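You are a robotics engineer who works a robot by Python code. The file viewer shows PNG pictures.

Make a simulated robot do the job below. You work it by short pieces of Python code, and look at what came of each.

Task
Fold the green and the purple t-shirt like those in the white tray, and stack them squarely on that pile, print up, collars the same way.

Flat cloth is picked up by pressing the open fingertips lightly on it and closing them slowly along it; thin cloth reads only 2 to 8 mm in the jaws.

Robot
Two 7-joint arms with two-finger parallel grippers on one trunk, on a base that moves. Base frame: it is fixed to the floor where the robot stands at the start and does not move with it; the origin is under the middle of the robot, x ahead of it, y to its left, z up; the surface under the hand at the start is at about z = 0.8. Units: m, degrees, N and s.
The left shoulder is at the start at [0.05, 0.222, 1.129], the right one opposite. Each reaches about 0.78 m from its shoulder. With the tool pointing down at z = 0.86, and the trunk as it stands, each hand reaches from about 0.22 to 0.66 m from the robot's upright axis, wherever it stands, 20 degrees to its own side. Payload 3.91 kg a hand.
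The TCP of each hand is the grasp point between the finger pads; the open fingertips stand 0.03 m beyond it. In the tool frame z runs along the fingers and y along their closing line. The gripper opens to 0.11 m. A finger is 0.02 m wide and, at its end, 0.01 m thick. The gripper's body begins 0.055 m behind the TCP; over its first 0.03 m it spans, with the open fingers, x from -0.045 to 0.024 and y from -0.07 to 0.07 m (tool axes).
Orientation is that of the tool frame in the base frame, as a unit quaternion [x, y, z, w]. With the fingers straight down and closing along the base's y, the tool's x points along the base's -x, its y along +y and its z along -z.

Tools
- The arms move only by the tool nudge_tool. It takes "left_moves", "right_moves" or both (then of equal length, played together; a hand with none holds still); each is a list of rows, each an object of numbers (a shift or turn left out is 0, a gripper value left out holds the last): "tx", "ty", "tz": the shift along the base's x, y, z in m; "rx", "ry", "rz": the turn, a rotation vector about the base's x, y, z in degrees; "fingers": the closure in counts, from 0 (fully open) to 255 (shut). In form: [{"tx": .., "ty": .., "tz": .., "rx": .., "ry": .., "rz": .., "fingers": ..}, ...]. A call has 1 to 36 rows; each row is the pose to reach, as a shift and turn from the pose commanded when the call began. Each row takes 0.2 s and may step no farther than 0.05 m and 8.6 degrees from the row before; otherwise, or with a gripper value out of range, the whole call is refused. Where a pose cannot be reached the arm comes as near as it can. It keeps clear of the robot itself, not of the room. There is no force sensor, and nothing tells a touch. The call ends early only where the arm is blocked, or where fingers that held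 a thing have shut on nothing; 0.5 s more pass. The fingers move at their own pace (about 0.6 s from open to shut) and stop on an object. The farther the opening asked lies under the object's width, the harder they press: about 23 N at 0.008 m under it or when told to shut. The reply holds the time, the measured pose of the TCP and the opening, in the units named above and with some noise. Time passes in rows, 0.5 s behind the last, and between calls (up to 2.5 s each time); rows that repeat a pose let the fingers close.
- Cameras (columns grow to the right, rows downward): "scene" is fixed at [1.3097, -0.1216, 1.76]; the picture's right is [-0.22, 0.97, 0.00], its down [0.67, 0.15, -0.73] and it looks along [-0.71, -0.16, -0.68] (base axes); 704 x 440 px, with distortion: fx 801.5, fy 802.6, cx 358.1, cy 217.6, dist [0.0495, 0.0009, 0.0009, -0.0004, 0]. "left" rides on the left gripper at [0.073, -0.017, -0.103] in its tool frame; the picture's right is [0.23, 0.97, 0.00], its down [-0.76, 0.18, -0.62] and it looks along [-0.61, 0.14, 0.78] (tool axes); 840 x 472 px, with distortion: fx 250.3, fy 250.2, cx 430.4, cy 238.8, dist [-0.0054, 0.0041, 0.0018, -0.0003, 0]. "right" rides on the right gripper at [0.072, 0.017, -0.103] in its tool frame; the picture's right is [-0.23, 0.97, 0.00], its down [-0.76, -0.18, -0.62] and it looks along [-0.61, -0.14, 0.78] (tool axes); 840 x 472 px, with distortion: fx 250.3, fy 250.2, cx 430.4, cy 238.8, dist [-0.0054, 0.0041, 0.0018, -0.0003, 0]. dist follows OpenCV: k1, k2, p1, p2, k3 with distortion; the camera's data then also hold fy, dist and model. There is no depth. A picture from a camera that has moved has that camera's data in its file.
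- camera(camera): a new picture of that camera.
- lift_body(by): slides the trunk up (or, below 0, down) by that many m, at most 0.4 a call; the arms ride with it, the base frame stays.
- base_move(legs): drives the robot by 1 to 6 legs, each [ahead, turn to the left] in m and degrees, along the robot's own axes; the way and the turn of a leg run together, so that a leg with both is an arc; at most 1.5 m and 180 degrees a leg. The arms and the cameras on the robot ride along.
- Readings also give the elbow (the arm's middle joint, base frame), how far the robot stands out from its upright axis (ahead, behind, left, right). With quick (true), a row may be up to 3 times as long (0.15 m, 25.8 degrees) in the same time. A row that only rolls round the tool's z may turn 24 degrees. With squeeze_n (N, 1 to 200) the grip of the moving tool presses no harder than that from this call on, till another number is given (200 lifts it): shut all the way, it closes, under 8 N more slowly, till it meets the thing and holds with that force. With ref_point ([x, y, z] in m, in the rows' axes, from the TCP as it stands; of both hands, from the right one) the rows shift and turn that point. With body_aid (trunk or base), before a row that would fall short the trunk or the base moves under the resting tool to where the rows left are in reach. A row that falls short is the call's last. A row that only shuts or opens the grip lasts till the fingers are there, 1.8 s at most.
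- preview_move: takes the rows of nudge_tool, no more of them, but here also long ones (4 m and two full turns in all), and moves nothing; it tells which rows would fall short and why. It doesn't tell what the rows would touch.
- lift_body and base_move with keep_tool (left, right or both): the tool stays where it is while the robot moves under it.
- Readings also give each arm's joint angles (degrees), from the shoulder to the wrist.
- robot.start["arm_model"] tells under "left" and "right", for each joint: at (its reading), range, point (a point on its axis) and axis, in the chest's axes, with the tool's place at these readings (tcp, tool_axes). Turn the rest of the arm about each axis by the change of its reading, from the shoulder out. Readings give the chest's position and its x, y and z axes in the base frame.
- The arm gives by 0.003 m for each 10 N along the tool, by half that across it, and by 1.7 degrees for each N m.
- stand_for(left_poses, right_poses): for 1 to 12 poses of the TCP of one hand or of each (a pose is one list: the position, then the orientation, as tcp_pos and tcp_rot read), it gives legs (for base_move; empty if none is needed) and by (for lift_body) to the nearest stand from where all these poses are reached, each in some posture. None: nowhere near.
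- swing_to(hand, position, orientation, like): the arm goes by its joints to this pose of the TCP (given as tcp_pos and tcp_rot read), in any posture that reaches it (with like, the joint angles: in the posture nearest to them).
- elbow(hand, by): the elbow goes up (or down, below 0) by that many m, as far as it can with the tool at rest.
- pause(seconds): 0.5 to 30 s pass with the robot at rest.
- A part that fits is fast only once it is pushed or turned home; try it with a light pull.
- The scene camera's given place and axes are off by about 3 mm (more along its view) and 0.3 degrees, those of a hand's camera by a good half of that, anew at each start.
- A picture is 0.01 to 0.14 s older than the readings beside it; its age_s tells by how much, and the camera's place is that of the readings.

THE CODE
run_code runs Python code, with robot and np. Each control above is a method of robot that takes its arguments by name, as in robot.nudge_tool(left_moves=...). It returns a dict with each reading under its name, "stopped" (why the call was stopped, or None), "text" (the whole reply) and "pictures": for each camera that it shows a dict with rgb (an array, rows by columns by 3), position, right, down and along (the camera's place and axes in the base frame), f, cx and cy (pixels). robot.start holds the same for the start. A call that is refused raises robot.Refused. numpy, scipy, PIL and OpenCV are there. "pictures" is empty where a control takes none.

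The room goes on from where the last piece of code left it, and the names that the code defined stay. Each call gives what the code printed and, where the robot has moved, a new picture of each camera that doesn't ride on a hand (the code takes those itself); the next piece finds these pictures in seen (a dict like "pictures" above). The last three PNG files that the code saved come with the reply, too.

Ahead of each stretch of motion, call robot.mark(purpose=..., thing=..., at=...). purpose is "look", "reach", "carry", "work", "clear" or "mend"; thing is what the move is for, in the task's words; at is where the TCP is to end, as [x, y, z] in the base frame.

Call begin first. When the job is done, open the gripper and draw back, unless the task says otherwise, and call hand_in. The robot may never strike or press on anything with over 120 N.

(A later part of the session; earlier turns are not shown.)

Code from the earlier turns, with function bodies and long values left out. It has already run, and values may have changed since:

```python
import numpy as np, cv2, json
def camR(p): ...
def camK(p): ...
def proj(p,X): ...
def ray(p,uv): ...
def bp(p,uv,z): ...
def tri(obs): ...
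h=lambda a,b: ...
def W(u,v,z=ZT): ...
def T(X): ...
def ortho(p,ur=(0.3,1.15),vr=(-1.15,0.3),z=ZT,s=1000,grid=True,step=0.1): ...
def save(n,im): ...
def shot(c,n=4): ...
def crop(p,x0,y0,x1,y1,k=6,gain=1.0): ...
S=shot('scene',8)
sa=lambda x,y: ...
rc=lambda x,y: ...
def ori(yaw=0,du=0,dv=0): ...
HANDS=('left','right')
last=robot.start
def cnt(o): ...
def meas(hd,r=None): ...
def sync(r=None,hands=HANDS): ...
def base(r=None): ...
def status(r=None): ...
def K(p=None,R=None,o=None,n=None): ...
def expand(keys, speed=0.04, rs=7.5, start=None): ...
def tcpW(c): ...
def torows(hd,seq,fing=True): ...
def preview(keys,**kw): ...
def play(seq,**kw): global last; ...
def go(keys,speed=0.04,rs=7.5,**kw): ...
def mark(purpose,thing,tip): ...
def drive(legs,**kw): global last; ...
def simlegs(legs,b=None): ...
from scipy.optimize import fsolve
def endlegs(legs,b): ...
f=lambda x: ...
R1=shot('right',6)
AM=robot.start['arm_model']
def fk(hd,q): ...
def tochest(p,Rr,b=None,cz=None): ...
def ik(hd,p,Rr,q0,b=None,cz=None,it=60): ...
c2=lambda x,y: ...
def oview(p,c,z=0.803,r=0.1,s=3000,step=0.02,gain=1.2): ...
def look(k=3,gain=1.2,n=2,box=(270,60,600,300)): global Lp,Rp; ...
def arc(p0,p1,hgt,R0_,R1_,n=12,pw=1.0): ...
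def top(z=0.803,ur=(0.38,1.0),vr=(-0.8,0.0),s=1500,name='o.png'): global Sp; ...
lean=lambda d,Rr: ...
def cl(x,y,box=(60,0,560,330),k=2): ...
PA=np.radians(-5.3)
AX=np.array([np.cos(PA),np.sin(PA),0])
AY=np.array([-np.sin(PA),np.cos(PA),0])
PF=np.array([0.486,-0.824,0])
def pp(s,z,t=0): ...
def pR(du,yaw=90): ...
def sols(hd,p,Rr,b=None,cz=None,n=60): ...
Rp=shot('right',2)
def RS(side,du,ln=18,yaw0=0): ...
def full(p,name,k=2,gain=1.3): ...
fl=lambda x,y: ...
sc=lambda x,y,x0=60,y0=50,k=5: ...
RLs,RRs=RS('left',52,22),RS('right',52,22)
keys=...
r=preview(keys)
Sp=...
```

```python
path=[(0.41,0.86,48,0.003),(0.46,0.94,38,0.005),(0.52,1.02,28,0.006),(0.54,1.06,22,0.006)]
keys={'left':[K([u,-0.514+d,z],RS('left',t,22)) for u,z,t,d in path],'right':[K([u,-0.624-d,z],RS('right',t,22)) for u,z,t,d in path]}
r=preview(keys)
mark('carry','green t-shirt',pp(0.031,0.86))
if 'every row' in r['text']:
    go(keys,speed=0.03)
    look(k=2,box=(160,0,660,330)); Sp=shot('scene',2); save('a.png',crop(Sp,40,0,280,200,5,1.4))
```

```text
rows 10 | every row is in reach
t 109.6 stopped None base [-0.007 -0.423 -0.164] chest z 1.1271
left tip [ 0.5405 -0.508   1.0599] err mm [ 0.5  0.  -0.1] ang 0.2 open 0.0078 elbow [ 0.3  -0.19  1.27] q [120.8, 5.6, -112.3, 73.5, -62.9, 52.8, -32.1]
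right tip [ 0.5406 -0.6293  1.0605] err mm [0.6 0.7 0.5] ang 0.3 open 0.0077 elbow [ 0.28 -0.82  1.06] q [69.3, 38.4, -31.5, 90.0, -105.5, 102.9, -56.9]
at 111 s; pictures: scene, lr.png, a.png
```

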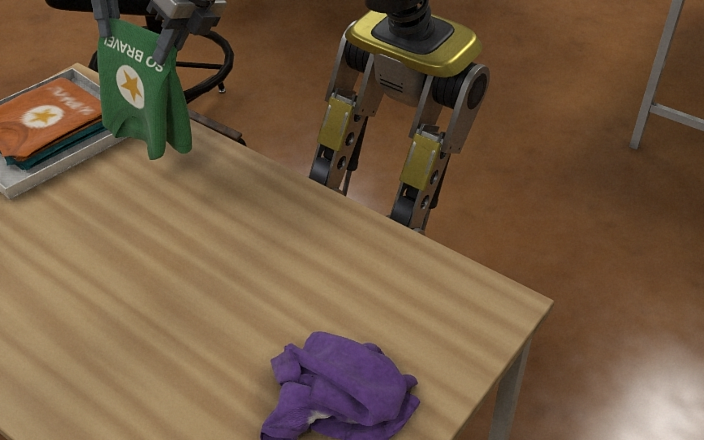

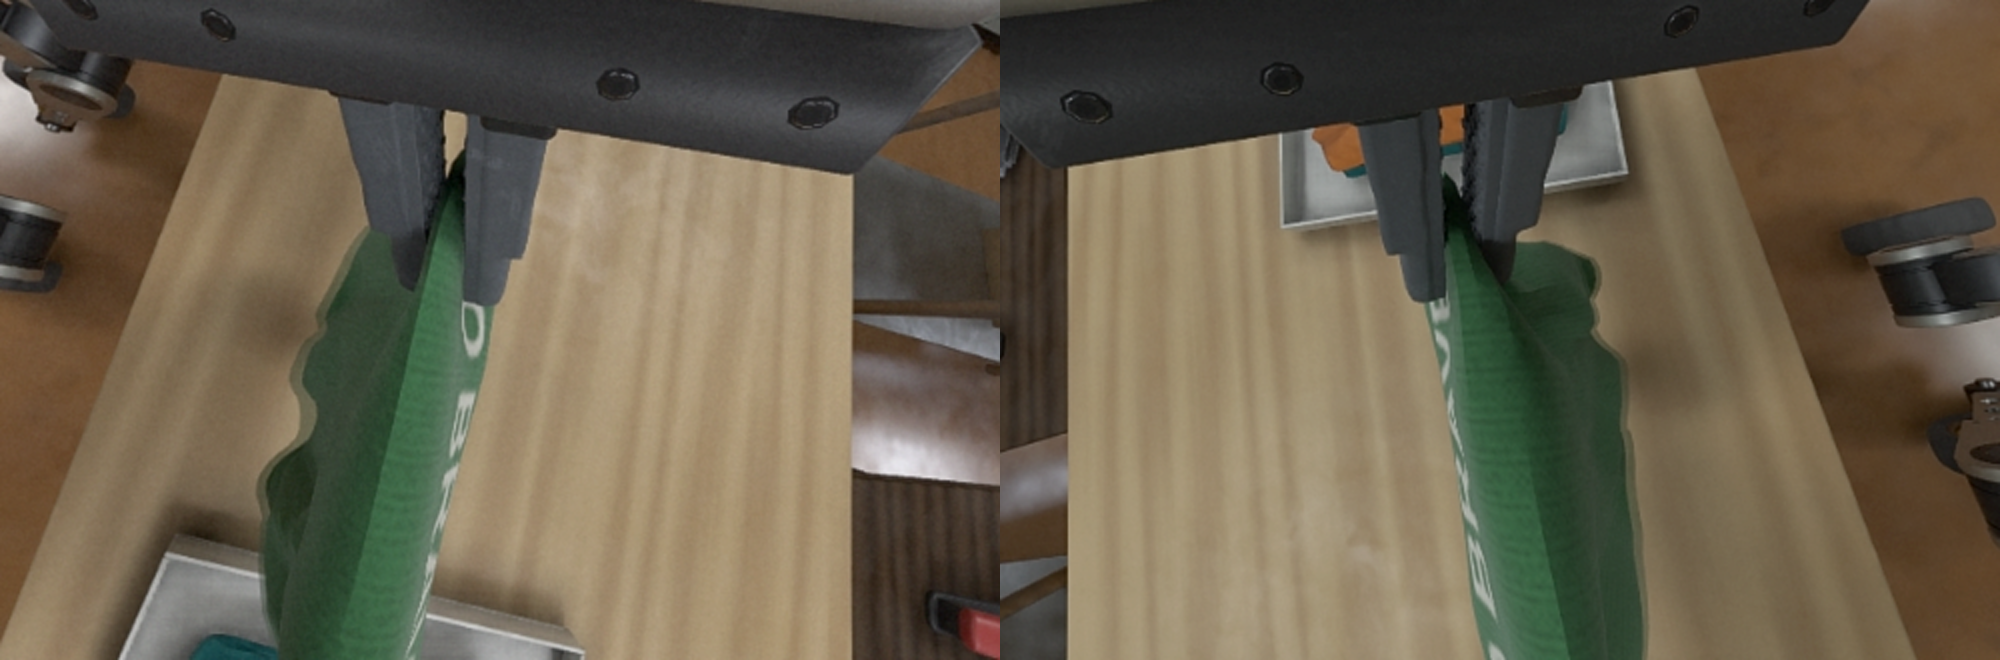

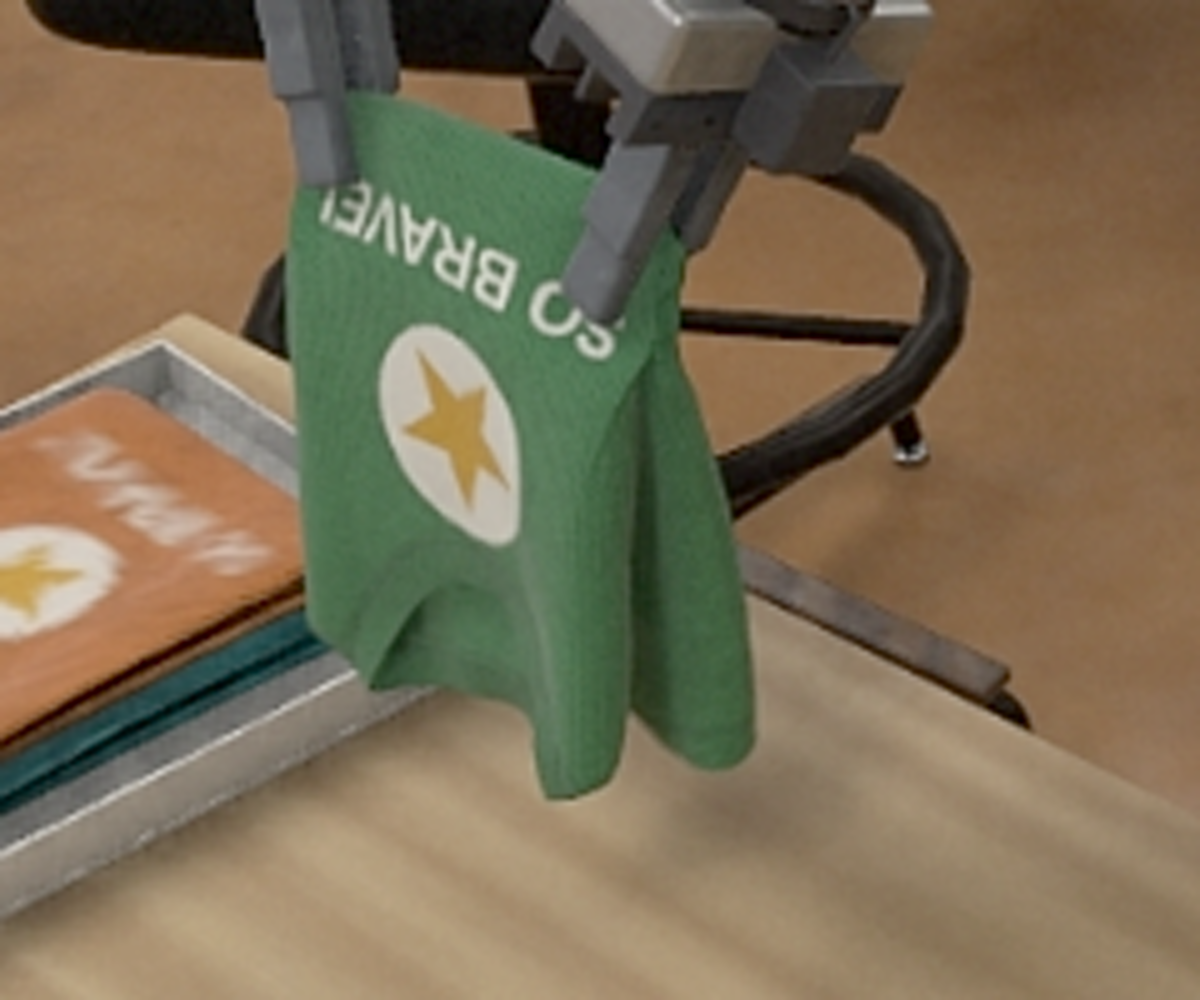

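```python
def layk(zp,half=0.061,s_end=0.036,ln=22):
    path=[(0.265,0.215,24),(0.25,0.185,28),(0.20,0.160,34),(0.14,0.115,40),(0.085,0.062,45),(0.05,0.03,48),(s_end,0.017,50)]
    return {hd:[K(pp(s,zp+dz,half*sg),RS(hd,t,ln,np.degrees(PA))) for s,dz,t in path] for hd,sg in (('left',1),('right',-1))}
lk=layk(0.845)
def check(keys,b,cz=1.128,q0=None):
    res={}
    for hd in keys:
        q=np.array((q0 or {}).get(hd,last[hd+'_joint angles'])); worst=0; qs=[]; el=[]
        for k in keys[hd]:
            q,e=ik(hd,k['p'],k['R'],q,b,cz,it=150); worst=max(worst,e); qs.append(q); el.append(fk(hd,q)[2][3][2]+cz)
        rg=np.array(AM[hd]['range']); qs=np.array(qs); mg=np.minimum(qs-rg[:,0],rg[:,1]-qs).min(0)
        res[hd]=(round(worst,4),mg.round(0),round(min(el),2))
    return res
for b in ([0.146,-0.463,-30],[0.16,-0.50,-35],[0.14,-0.55,-30],[0.13,-0.60,-25],[0.12,-0.66,-15],[0.10,-0.75,-8],[0.16,-0.60,-25]):
    print(b,check(lk,b))
```

```text
[0.146, -0.463, -30] {'left': (np.float64(0.0), array([ 42.,   2.,   5.,  36.,  35.,  54., 103.]), np.float64(1.23)), 'right': (np.float64(0.0676), array([ 75.,  25., 105.,  12.,  53.,  29.,  60.]), np.float64(0.94))}
[0.16, -0.5, -35] {'left': (np.float64(0.0001), array([39.,  8.,  7., 30., 32., 46., 95.]), np.float64(1.24)), 'right': (np.float64(0.0594), array([ 75.,  18., 104.,  12.,  54.,  30.,  62.]), np.float64(0.93))}
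[0.14, -0.55, -30] {'left': (np.float64(0.0001), array([40., 16.,  8., 24., 22., 42., 98.]), np.float64(1.23)), 'right': (np.float64(0.041), array([ 75.,  18., 104.,  12.,  47.,  31.,  67.]), np.float64(0.93))}
[0.13, -0.6, -25] {'left': (np.float64(0.0), array([ 40.,  24.,  10.,  19.,  13.,  39., 104.]), np.float64(1.21)), 'right': (np.float64(0.018), array([ 74.,  18., 104.,  12.,  36.,  31.,  74.]), np.float64(0.93))}
[0.12, -0.66, -15] {'left': (np.float64(0.0002), array([ 44.,  31.,  12.,  16.,   4.,  41., 114.]), np.float64(1.19)), 'right': (np.float64(0.0001), array([ 82.,  31., 105.,  14.,  19.,  26.,  92.]), np.float64(0.94))}
[0.1, -0.75, -8] {'left': (np.float64(0.0279), array([ 47.,  39.,  15.,  13.,   2.,  49., 114.]), np.float64(1.07)), 'right': (np.float64(0.0019), array([ 75.,  33.,  98.,  11.,   2.,  26., 105.]), np.float64(0.87))}
[0.16, -0.6, -25] {'left': (np.float64(0.0002), array([37., 18., 11., 16., 17., 35., 98.]), np.float64(1.22)), 'right': (np.float64(0.0), array([ 78.,  24., 104.,  19.,  35.,  27.,  80.]), np.float64(0.94))}
at 111 s; pictures: none, as the robot has not moved
```

```python
def legs_to(tg,b0=None,mode='turn_arc'):
    b0=base() if b0 is None else b0
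    f=lambda x:[[0,x[0]],[x[1],tg[2]-b0[2]-x[0]]]
    d=np.array(tg[:2])-b0[:2]; br=np.degrees(np.arctan2(d[1],d[0]))
    x=fsolve(lambda x:endlegs(f(x),b0)[:2]-tg[:2],[2*br-tg[2]-b0[2],np.linalg.norm(d)])
    return [[round(float(a),4),round(float(b),2)] for a,b in f(x)]
legs=legs_to([0.155,-0.61,-25]); print(legs); simlegs(legs)
drive(legs); print(last['text'][-120:])
look(k=2,box=(160,0,660,330)); Sp=shot('scene',2)
```

```text
[[0.0, -73.23], [0.2552, 48.4]]
-0.007 -0.423 -73.4
0.155 -0.61 -25.0
t 117.3 stopped None base [  0.158  -0.61  -24.864] chest z 1.1271
left tip [ 0.6161 -0.9202  1.0596] err mm [0. 0. 0.] ang 0.0 open 0.0078 elbow [ 0.54 -0.53  1.27] q [120.7, 5.6, -112.3, 73.4, -63.0, 52.9, -32.1]
right tip [ 0.5636 -1.03    1.0606] err mm [0. 0. 0.] ang 0.0 open 0.0076 elbow [ 0.24 -1.09  1.06] q [69.3, 38.6, -31.5, 90.3, -105.5, 102.9, -56.4]
on: [-0.1018, -0.6212, 1.1271]
chest axes: [[0.6603, -0.751, -0.0002], [0.751, 0.6603, -0.0002], [0.0003, -0.0001, 1.0]]
at 119 s; pictures: scene, lr.png
```

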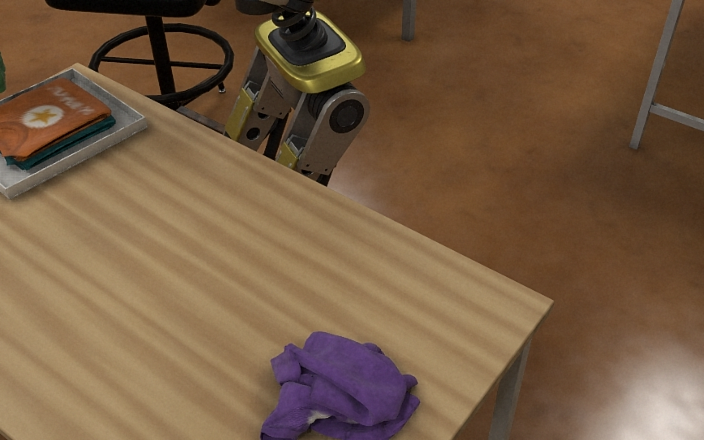

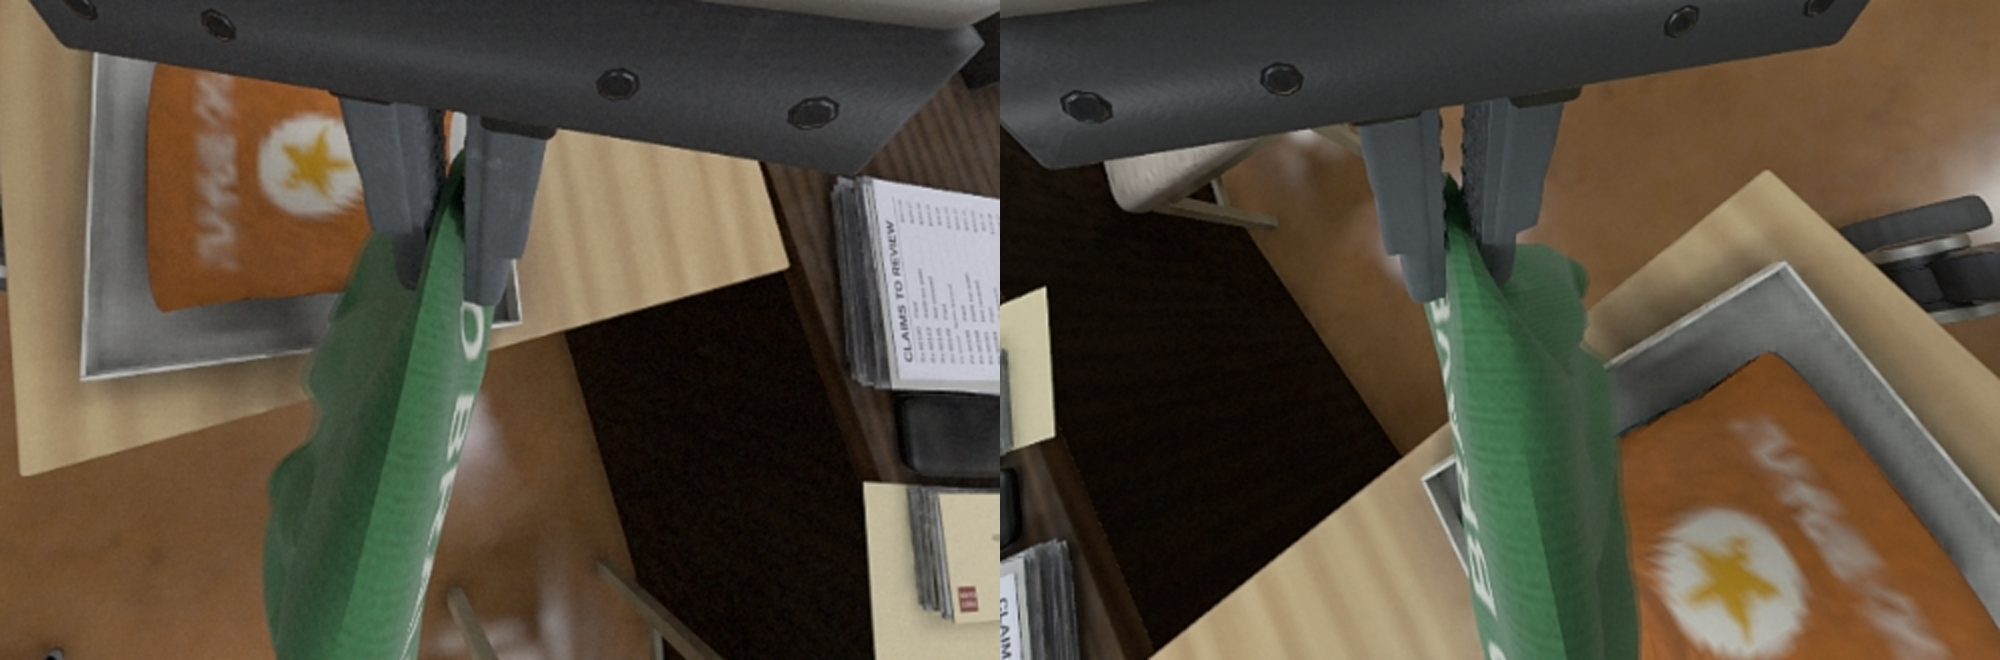

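```python
def layk(path,half=0.061,ln=22,t0=0):
    return {hd:[K(pp(s,z,t0+half*sg),RS(hd,t,ln,np.degrees(PA))) for s,z,t in path] for hd,sg in (('left',1),('right',-1))}
lk=layk([(0.25,1.06,24),(0.24,1.028,26),(0.20,1.008,31),(0.14,0.973,38),(0.085,0.925,44),(0.05,0.885,48),(0.035,0.862,50)])
r=preview(lk,speed=0.028)
if 'every row' in r['text']:
    go(lk,speed=0.028)
    look(k=2,box=(160,0,660,330)); Sp=shot('scene',2); save('a.png',crop(Sp,0,30,200,220,5,1.4))
```

```text
rows 22 | every row is in reach
t 126.8 stopped None base [  0.158  -0.611 -24.864] chest z 1.1268
left tip [ 0.526  -0.7666  0.8623] err mm [-0.4 -0.1  0.3] ang 0.3 open 0.0078 elbow [ 0.56 -0.55  1.18] q [102.3, 3.6, -131.1, 129.3, -152.6, 86.1, 64.1]
right tip [ 0.5141 -0.8875  0.8627] err mm [-1.1  0.4  0.7] ang 0.3 open 0.0076 elbow [ 0.09 -1.07  0.94] q [19.1, 50.5, -36.9, 126.1, -131.3, 48.8, -67.1]
at 128 s; pictures: scene, lr.png, a.png
```

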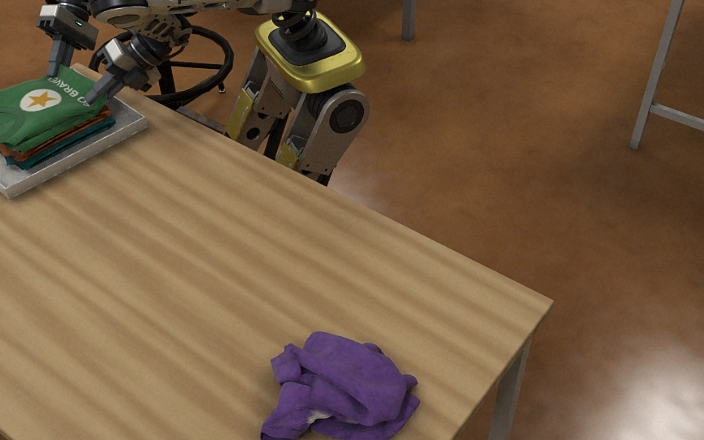

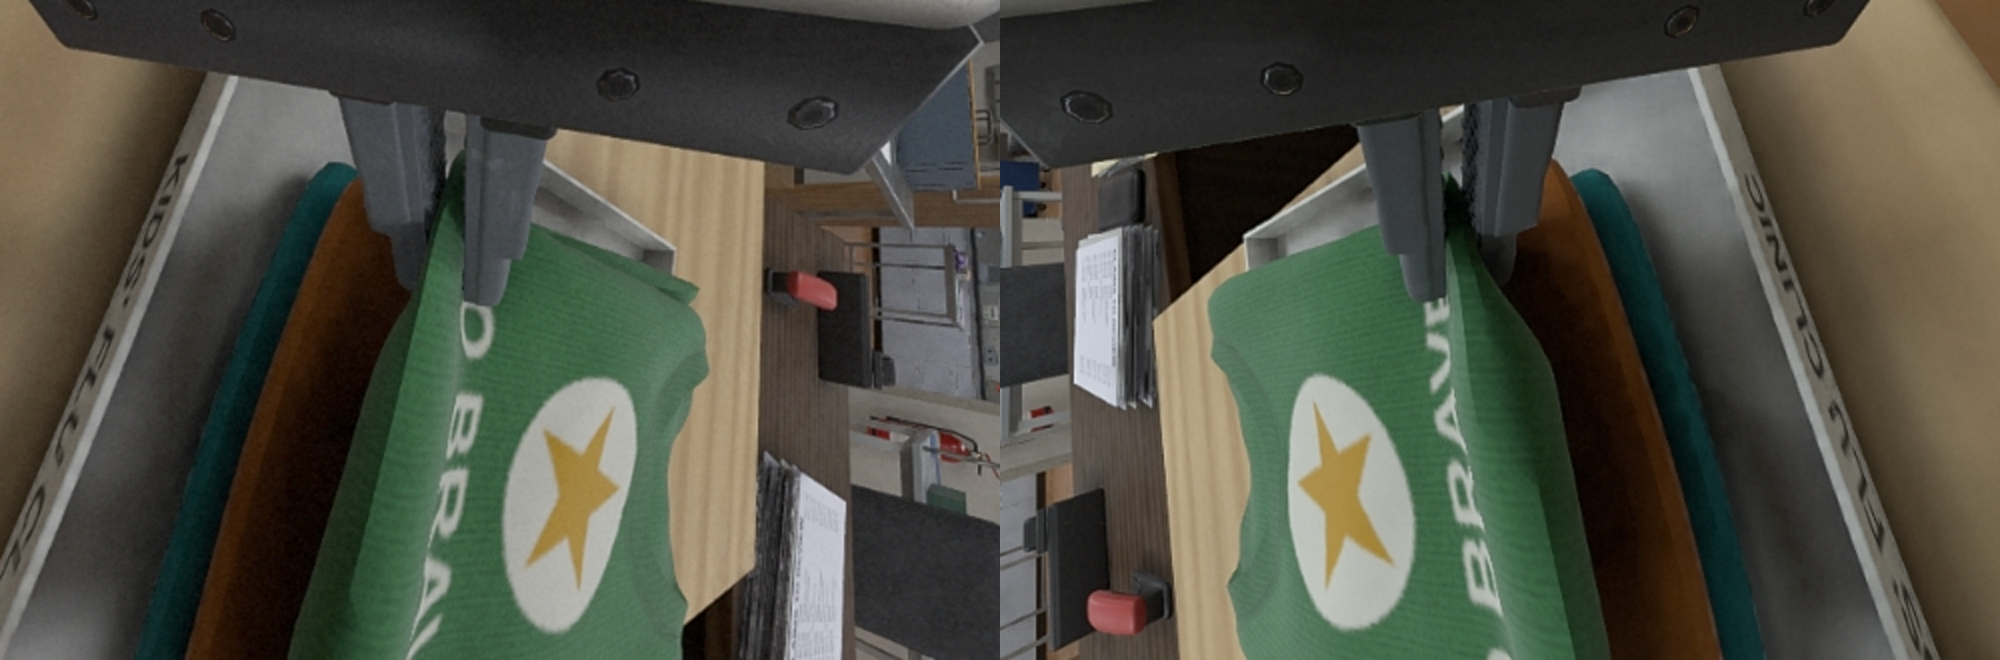

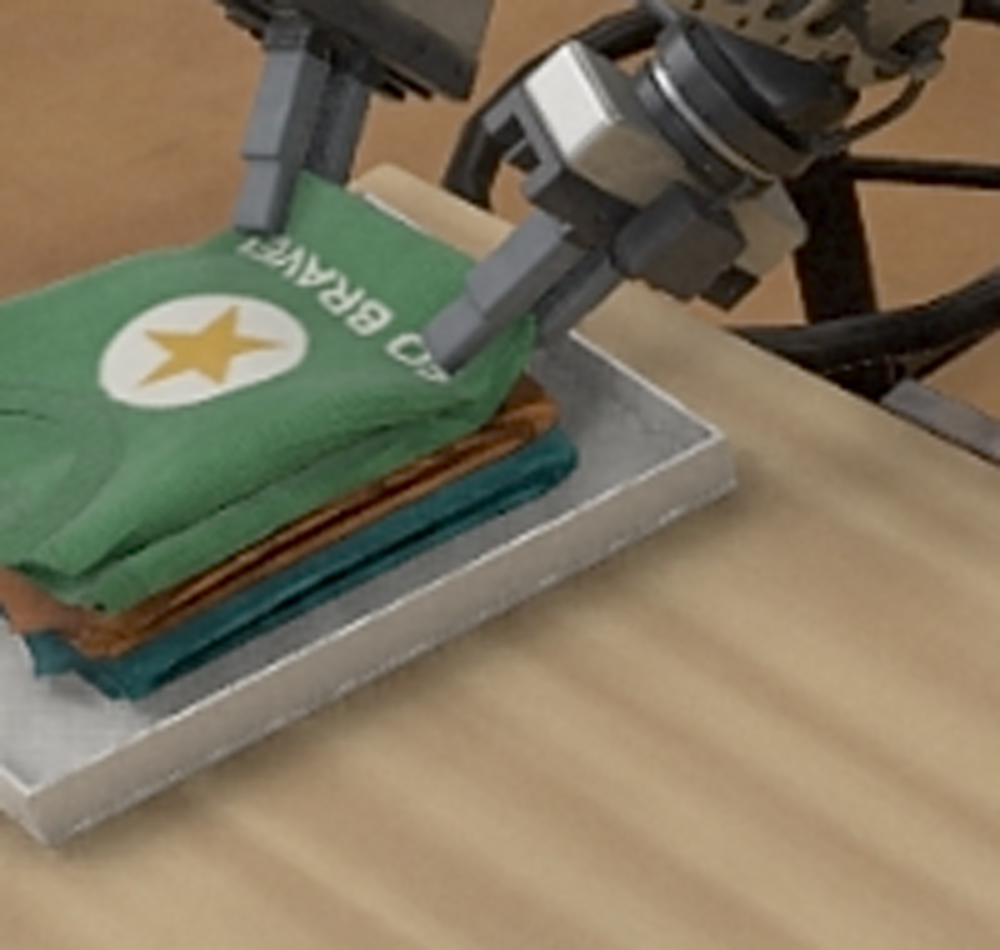

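```python
def P_(X): 
    d=T(X)-PF; return np.array([d@AX,d@AY,d[2]])
bx=(160,0,660,330)
for n,o in {'star':[(Lp,cl(580,487,bx)),(Rp,cl(1340,485,bx)),(Sp,sc(210,347,0,30))],'collarL':[(Lp,cl(708,372,bx)),(Rp,cl(1228,588,bx))],'collarR':[(Lp,cl(687,603,bx)),(Rp,cl(1212,355,bx))],'hemL':[(Lp,cl(697,290,bx)),(Sp,sc(100,610,0,30))],'shL':[(Lp,cl(700,315,bx)),(Sp,sc(60,575,0,30))]}.items():
    X,e=tri(o); print(n,P_(X).round(4),np.round(e,4))
print('orange star',P_(tri([(R1,h(814,352)),(S,h(85,232))])[0]))
```

```text
star [9.830e-02 1.000e-04 8.739e-01] [0.0011 0.0017 0.0018]
collarL [0.21   0.0468 0.8726] [0.0003 0.0003]
collarR [ 0.2153 -0.0563  0.8692] [0.0003 0.0003]
hemL [0.2059 0.0905 0.8613] [0.0054 0.0054]
shL [0.207  0.0752 0.8666] [0.0016 0.0016]
orange star [0.10536894 0.00386008 0.8390251 ]
at 128 s; pictures: none, as the robot has not moved
```

```python
mark('clear','green t-shirt',pp(0.0,0.95,0.09))
pa=np.degrees(PA)
keys={hd:[K(pp(0.037,0.861,0.002+0.062*sg),n=1),K(pp(0.040,0.866,0.002+0.062*sg),o=0.03,n=3),K(pp(-0.02,0.868,0.002+0.082*sg),n=4),K(pp(-0.01,0.93,0.002+0.10*sg),RS(hd,32,18,pa),n=3)] for hd,sg in (('left',1),('right',-1))}
r=preview(keys)
if 'every row' in r['text']:
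    go(keys)
    Lp=shot('left');Rp=shot('right'); full(Lp,'l.png'); full(Rp,'r.png'); Sp=shot('scene',3); save('a.png',crop(Sp,0,30,200,220,5,1.4))
```

```text
rows 11 | every row is in reach
t 130.9 stopped None base [  0.158  -0.611 -24.864] chest z 1.1273
left tip [ 0.4847 -0.721   0.9303] err mm [-0.7  0.5  0.3] ang 0.3 open 0.03 elbow [ 0.57 -0.47  1.23] q [112.3, 19.8, -112.2, 141.6, -123.1, 78.2, 53.2]
right tip [ 0.466  -0.9206  0.9303] err mm [-1.   0.1  0.3] ang 0.1 open 0.0307 elbow [ 0.11 -1.1   1.  ] q [36.5, 57.3, -32.6, 130.7, -108.5, 76.6, -58.4]
at 131 s; pictures: scene, l.png, r.png, a.png
```

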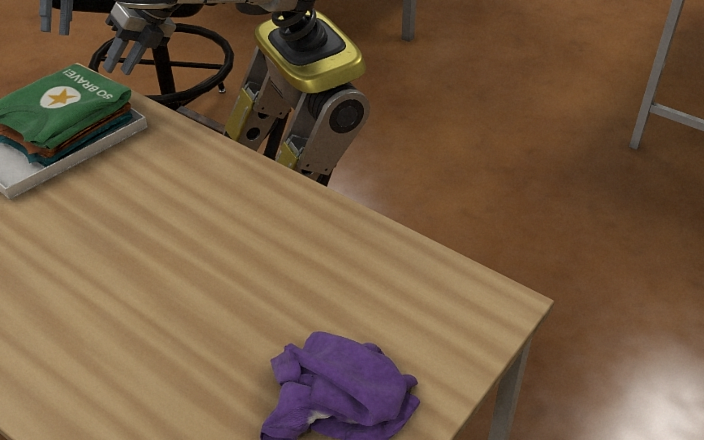

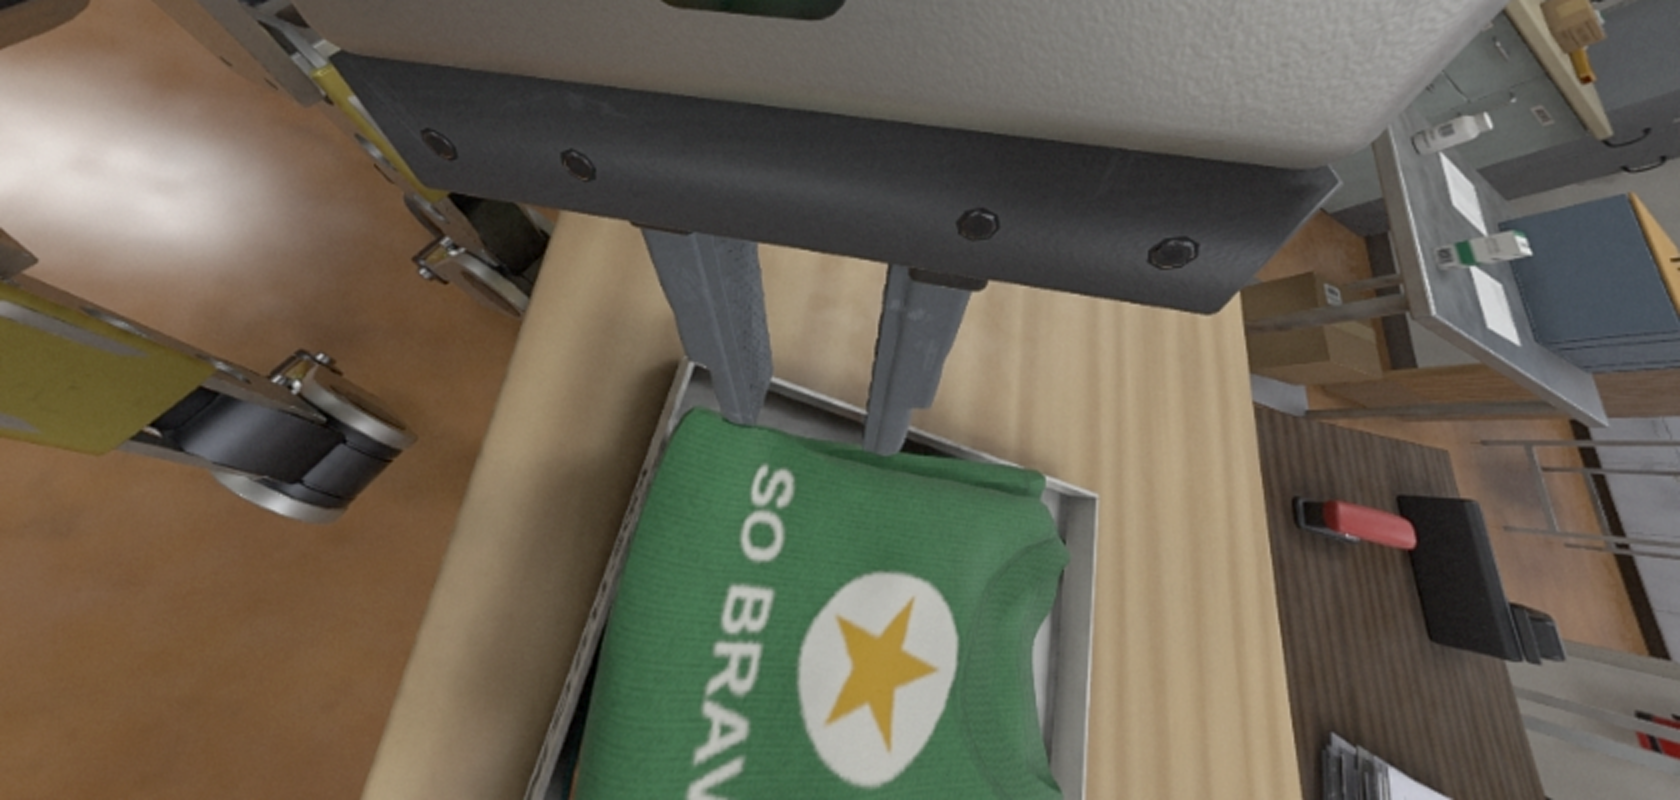

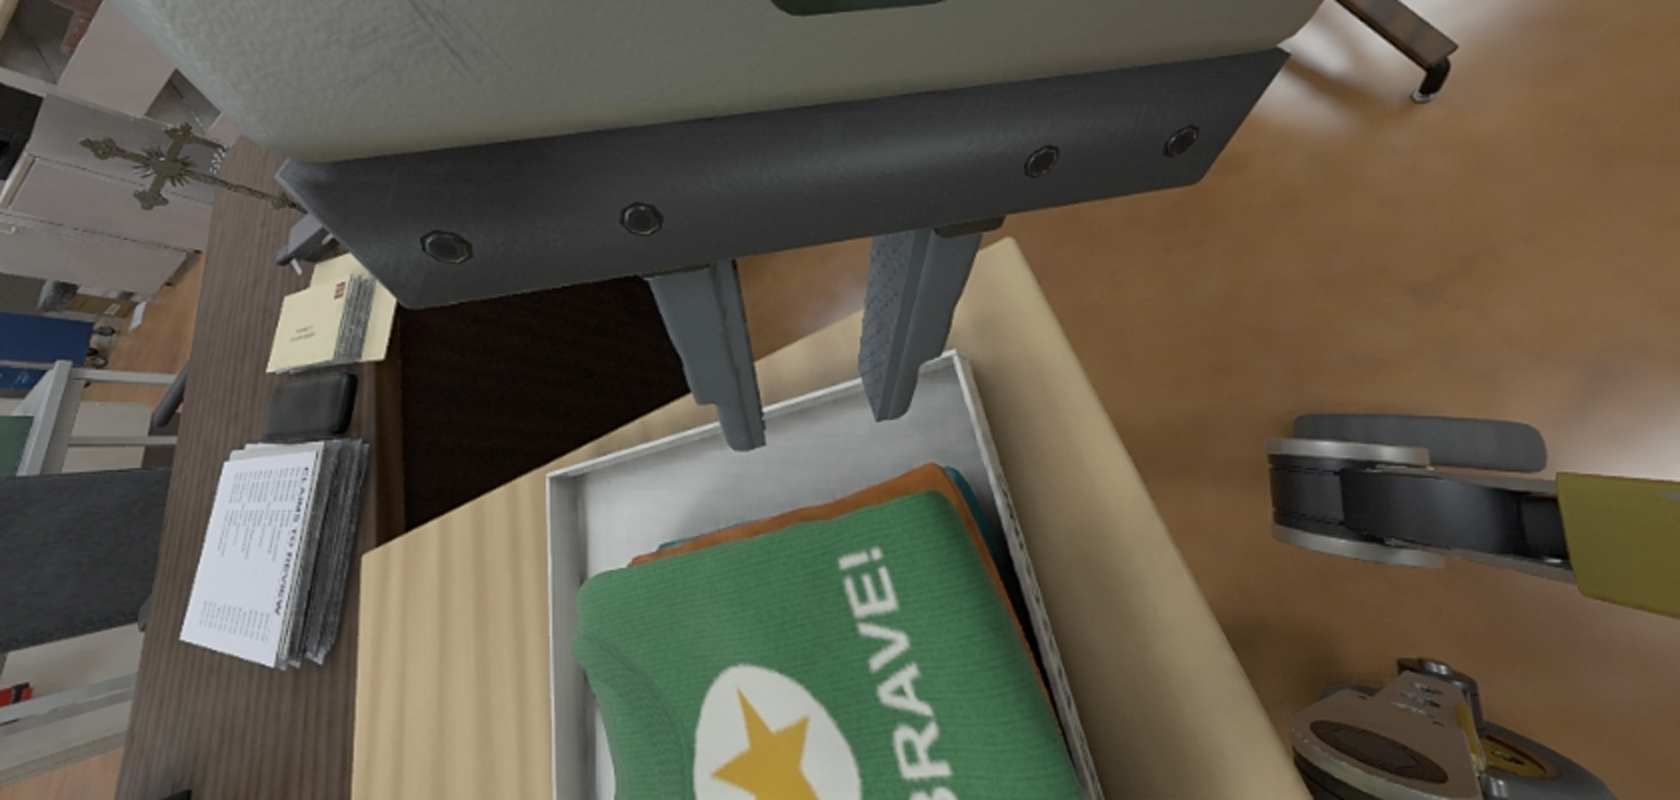

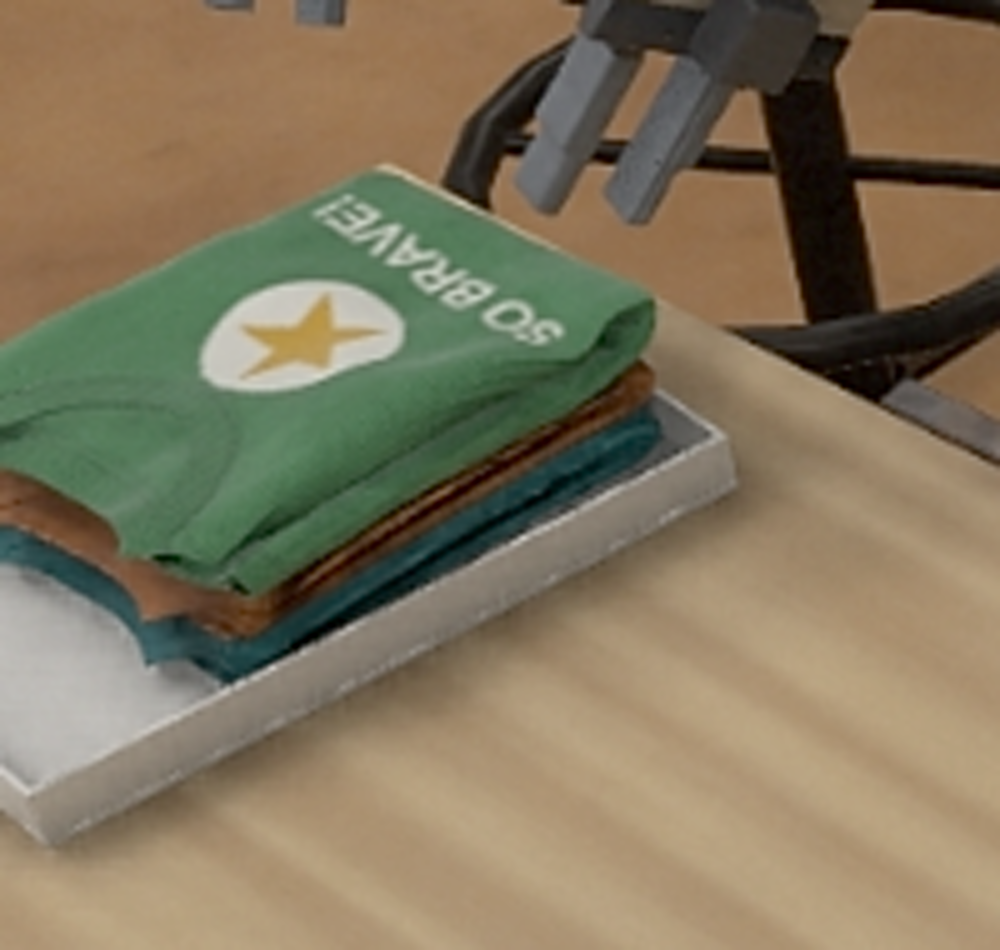

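```python
s5=lambda x,y:sc(x,y,0,30)
for n,o in {'star':[(Lp,fl(878,672)),(Rp,fl(765,765)),(Sp,s5(305,337))],'hemL':[(Lp,fl(1042,472)),(Sp,s5(248,592))],'foldL':[(Lp,fl(690,410)),(Sp,s5(655,305))],'foldR':[(Rp,fl(935,492)),(Sp,s5(372,170))],'collarL':[(Lp,fl(1068,558)),(Sp,s5(122,553))]}.items():
    X,e=tri(o); print(n,P_(X).round(4),np.round(e,4))
Wz=lambda p,uv,z:P_(bp(p,uv,z)).round(4)
print('orange collar tip now',Wz(Sp,s5(143,615),0.834),'was',Wz(S,sa(25,745),0.834))
print('teal collar tip now',Wz(Sp,s5(150,665),0.816),'was',Wz(S,sa(52,805),0.816))
print('orange fold corner L now',Wz(Sp,s5(653,370),0.835),'was',Wz(S,sa(778,430),0.835))
print('orange fold corner R now',Wz(Rp,fl(935,463),0.832),'far',Wz(Rp,fl(632,558),0.83))
print('tray',[Wz(Rp,fl(955,352),0.824),Wz(Rp,fl(549,474),0.824),Wz(Lp,fl(692,362),0.824),Wz(Lp,fl(1097,494),0.824)])
```

```text
star [0.0696 0.0176 0.8725] [0.0014 0.0027 0.0024]
hemL [0.165  0.1202 0.8592] [0.0039 0.0039]
foldL [-0.0355  0.0968  0.8696] [0.0004 0.0004]
foldR [-0.0195 -0.0662  0.8682] [0.0017 0.0017]
collarL [0.1849 0.0773 0.865 ] [0.0019 0.0019]
orange collar tip now [0.1837 0.0763 0.834 ] was [0.2192 0.052  0.834 ]
teal collar tip now [0.189  0.0805 0.816 ] was [0.2196 0.0555 0.816 ]
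orange fold corner L now [-0.0343  0.0867  0.835 ] was [0.0063 0.0793 0.835 ]
orange fold corner R now [-0.0147 -0.0764  0.832 ] far [ 0.1795 -0.0651  0.83  ]
tray [array([-0.0374, -0.1238,  0.824 ]), array([ 0.2592, -0.1316,  0.824 ]), array([-0.0317,  0.1238,  0.824 ]), array([0.2676, 0.1227, 0.824 ])]
at 131 s; pictures: none, as the robot has not moved
```

```python
def two(c,ang,half,z,du=0,ln=22,o=None,n=None):
    a=PA+np.radians(ang); ay=np.array([-np.sin(a),np.cos(a),0])
    return {hd:K(pp(c[0],z,c[1])+ay*half*sg,RS(hd,du,ln,np.degrees(a)),o,n) for hd,sg in (('left',1),('right',-1))}
def seq2(*ds): return {hd:[d[hd] for d in ds] for hd in HANDS}
c0=(0.070,0.017); c1=(0.101,0.002)
k1=seq2(two((0.05,0.017),4.5,0.065,0.92,du=10,o=0.10),two(c0,4.5,0.056,0.885,o=0.10),two(c0,4.5,0.056,0.850,n=4))
k2=seq2(two(c1,0,0.056,0.850,n=7))
r=preview({hd:k1[hd]+k2[hd] for hd in HANDS})
mark('mend','pile in the white tray',pp(0.1,0.85,0.056))
if 'every row' in r['text']:
    go({hd:k1[hd]+k2[hd] for hd in HANDS})
    Lp=shot('left');Rp=shot('right'); full(Lp,'l.png'); full(Rp,'r.png'); Sp=shot('scene',3); save('a.png',crop(Sp,0,30,200,220,5,1.4))
```

```text
rows 17 | every row is in reach
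t 134.9 stopped None base [  0.158  -0.611 -24.864] chest z 1.127
left tip [ 0.5876 -0.7756  0.8587] err mm [-4.3 -0.   8.7] ang 0.4 open 0.1002 elbow [ 0.59 -0.42  1.15] q [96.1, 30.4, -110.3, 100.1, -86.2, 49.9, -2.9]
right tip [ 0.5788 -0.885   0.8576] err mm [-2.8  2.1  7.6] ang 0.6 open 0.1 elbow [ 0.3  -1.03  1.  ] q [60.4, 22.0, -52.8, 75.1, -102.6, 96.2, -66.4]
at 135 s; pictures: scene, l.png, r.png, a.png
```

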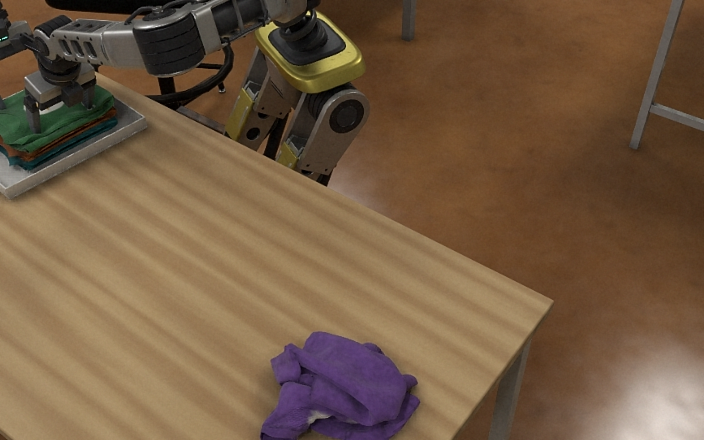

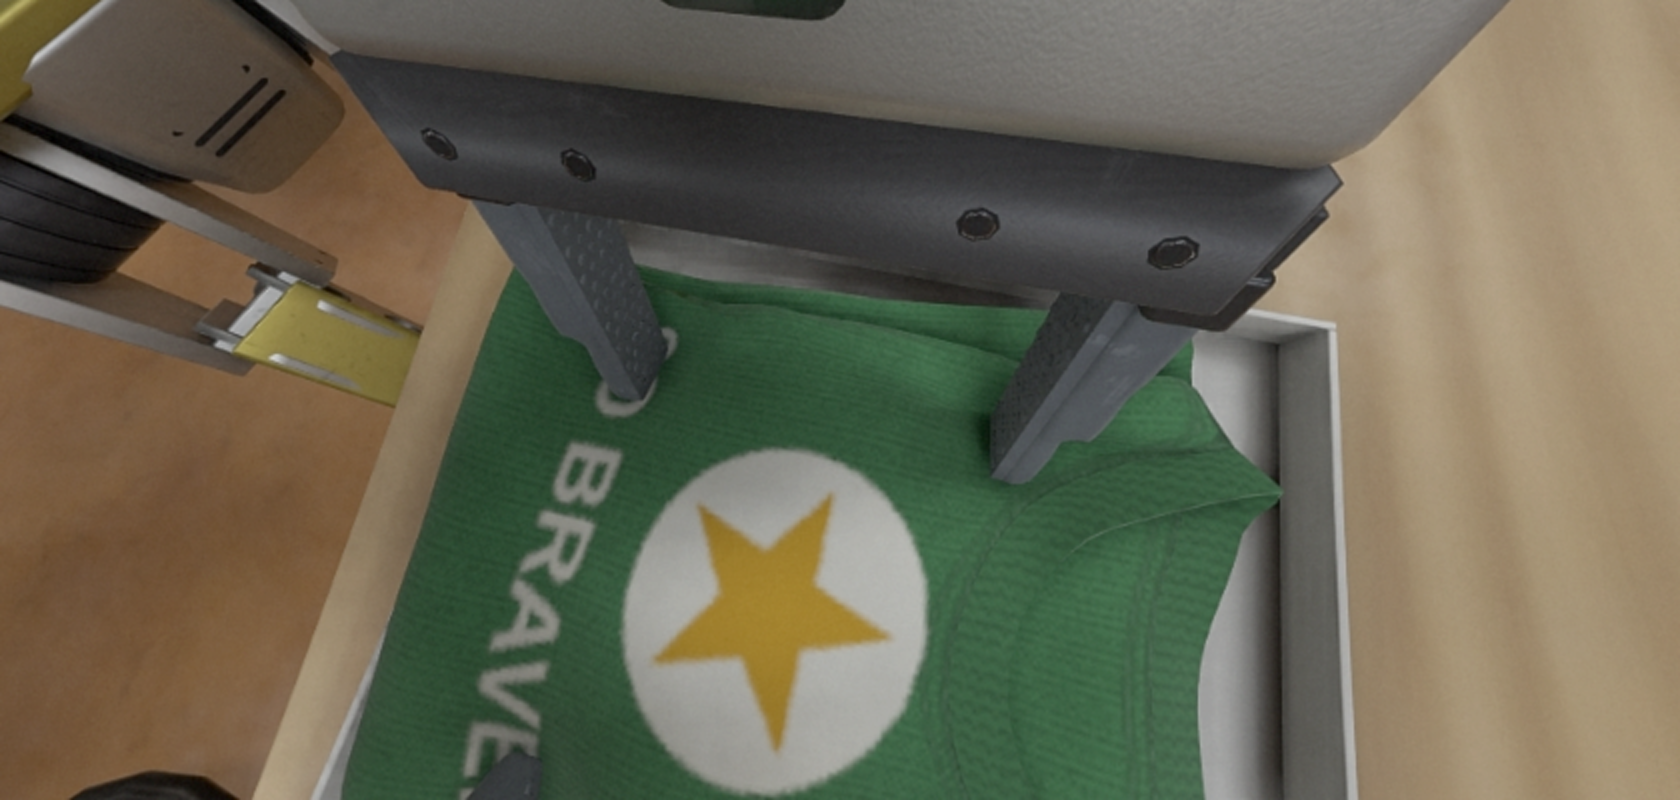

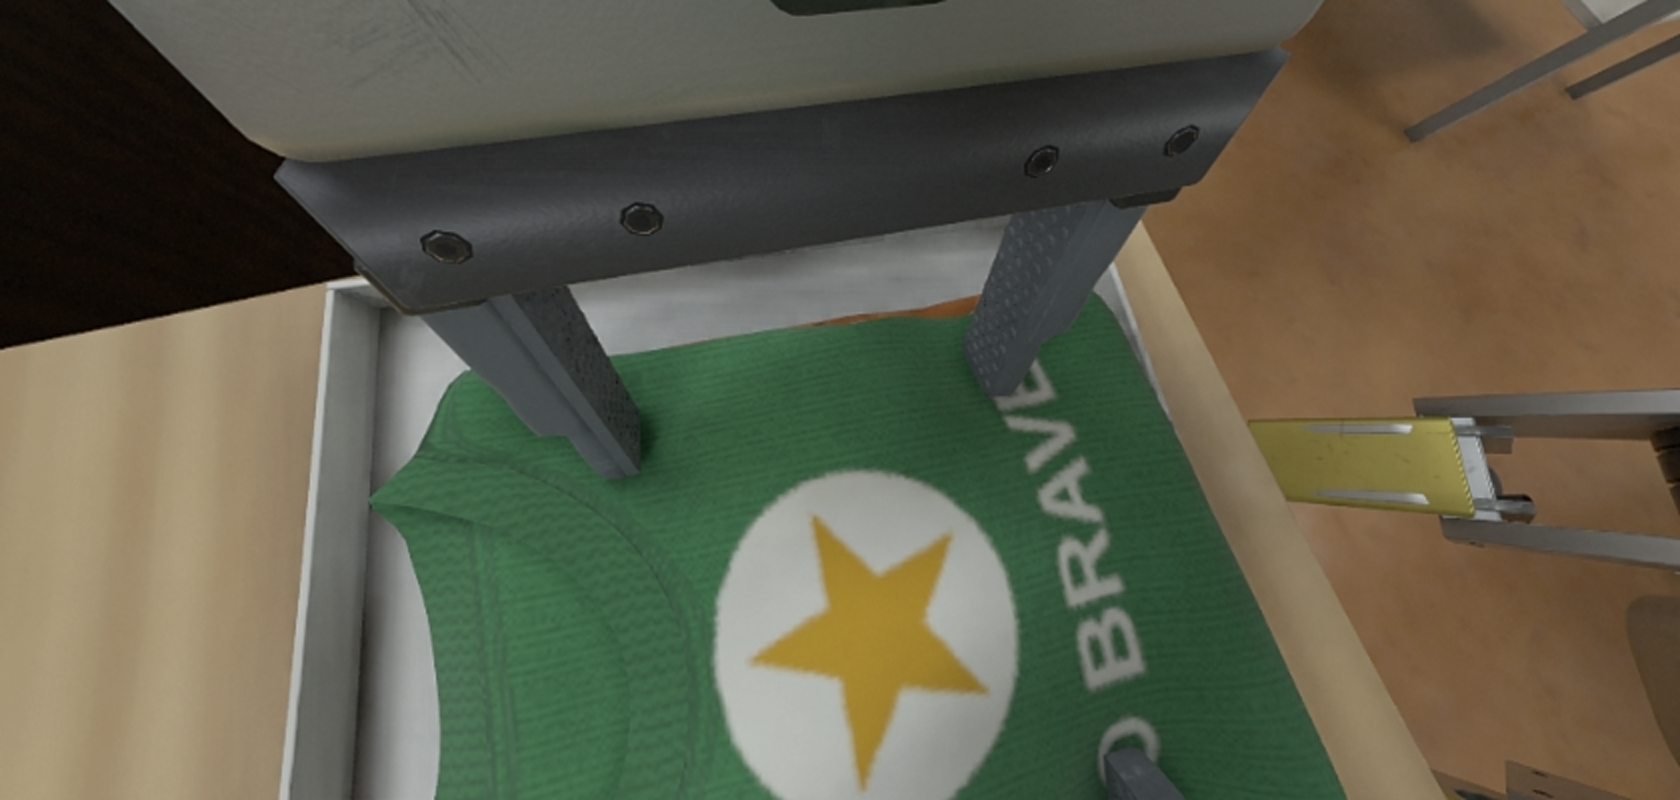

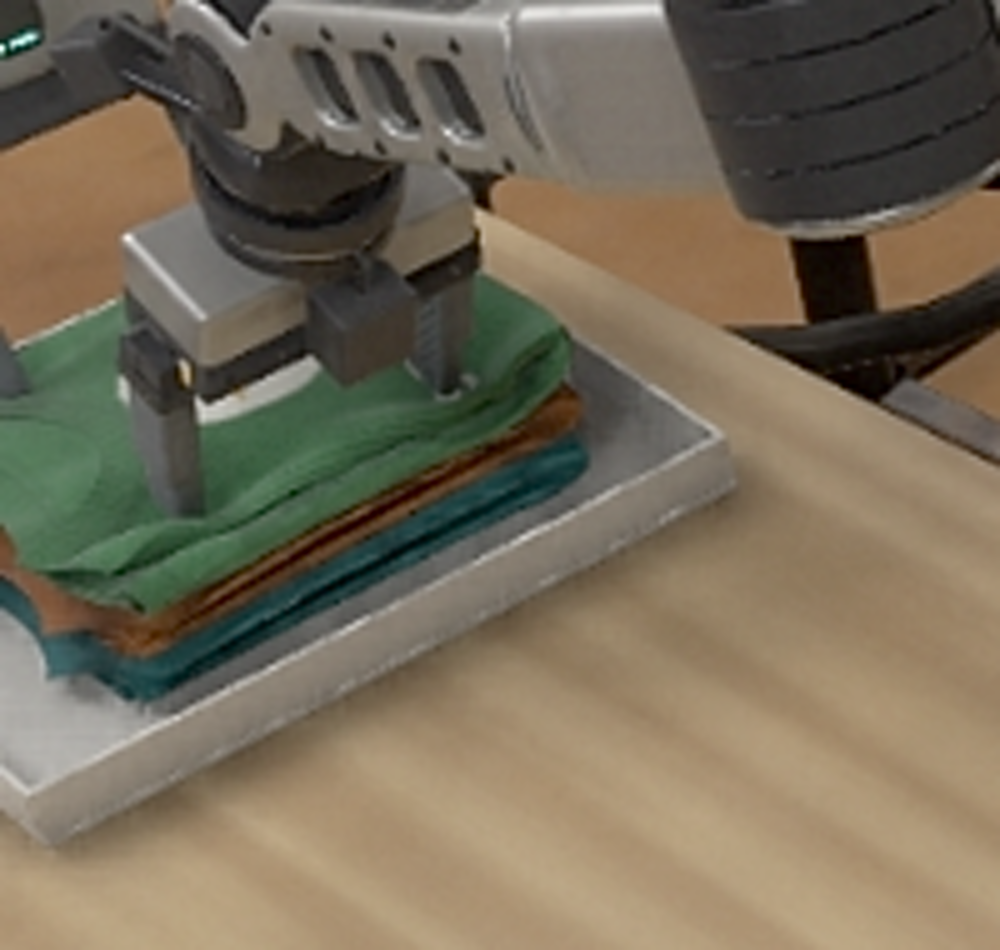

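```python
mark('clear','green t-shirt',[0.6,-0.6,1.05])
k=seq2(two(c1,0,0.058,0.875,n=2),two(c1,0,0.07,0.92,n=2))
k['left']+=[K([0.60,-0.56,1.03],ori(yaw=-5),0.06)]; k['right']+=[K([0.52,-0.87,1.03],ori(yaw=-20),0.06)]
r=preview(k)
if 'every row' in r['text']:
    go(k,rs=8.3)
    Rp=shot('right',4); Sp=shot('scene',3); save('a.png',crop(Sp,0,30,200,220,5,1.4)); save('o.png',ortho(Rp,(0.40,0.80),(-1.03,-0.63),z=0.86,s=2200,step=0.05))
```

```text
rows 17 | every row is in reach
t 138.9 stopped None base [  0.158  -0.611 -24.864] chest z 1.1263
left tip [ 0.599  -0.5595  1.0306] err mm [-1.   0.5  0.6] ang 0.2 open 0.0603 elbow [ 0.54 -0.28  1.2 ] q [116.9, 56.8, -97.6, 114.0, -70.3, 97.8, -102.6]
right tip [ 0.5192 -0.8697  1.03  ] err mm [-0.8  0.3  0. ] ang 0.3 open 0.0598 elbow [ 0.3  -1.05  1.18] q [101.5, 27.1, -81.8, 94.0, -78.5, 102.2, -116.0]
at 139 s; pictures: scene, a.png, o.png
```

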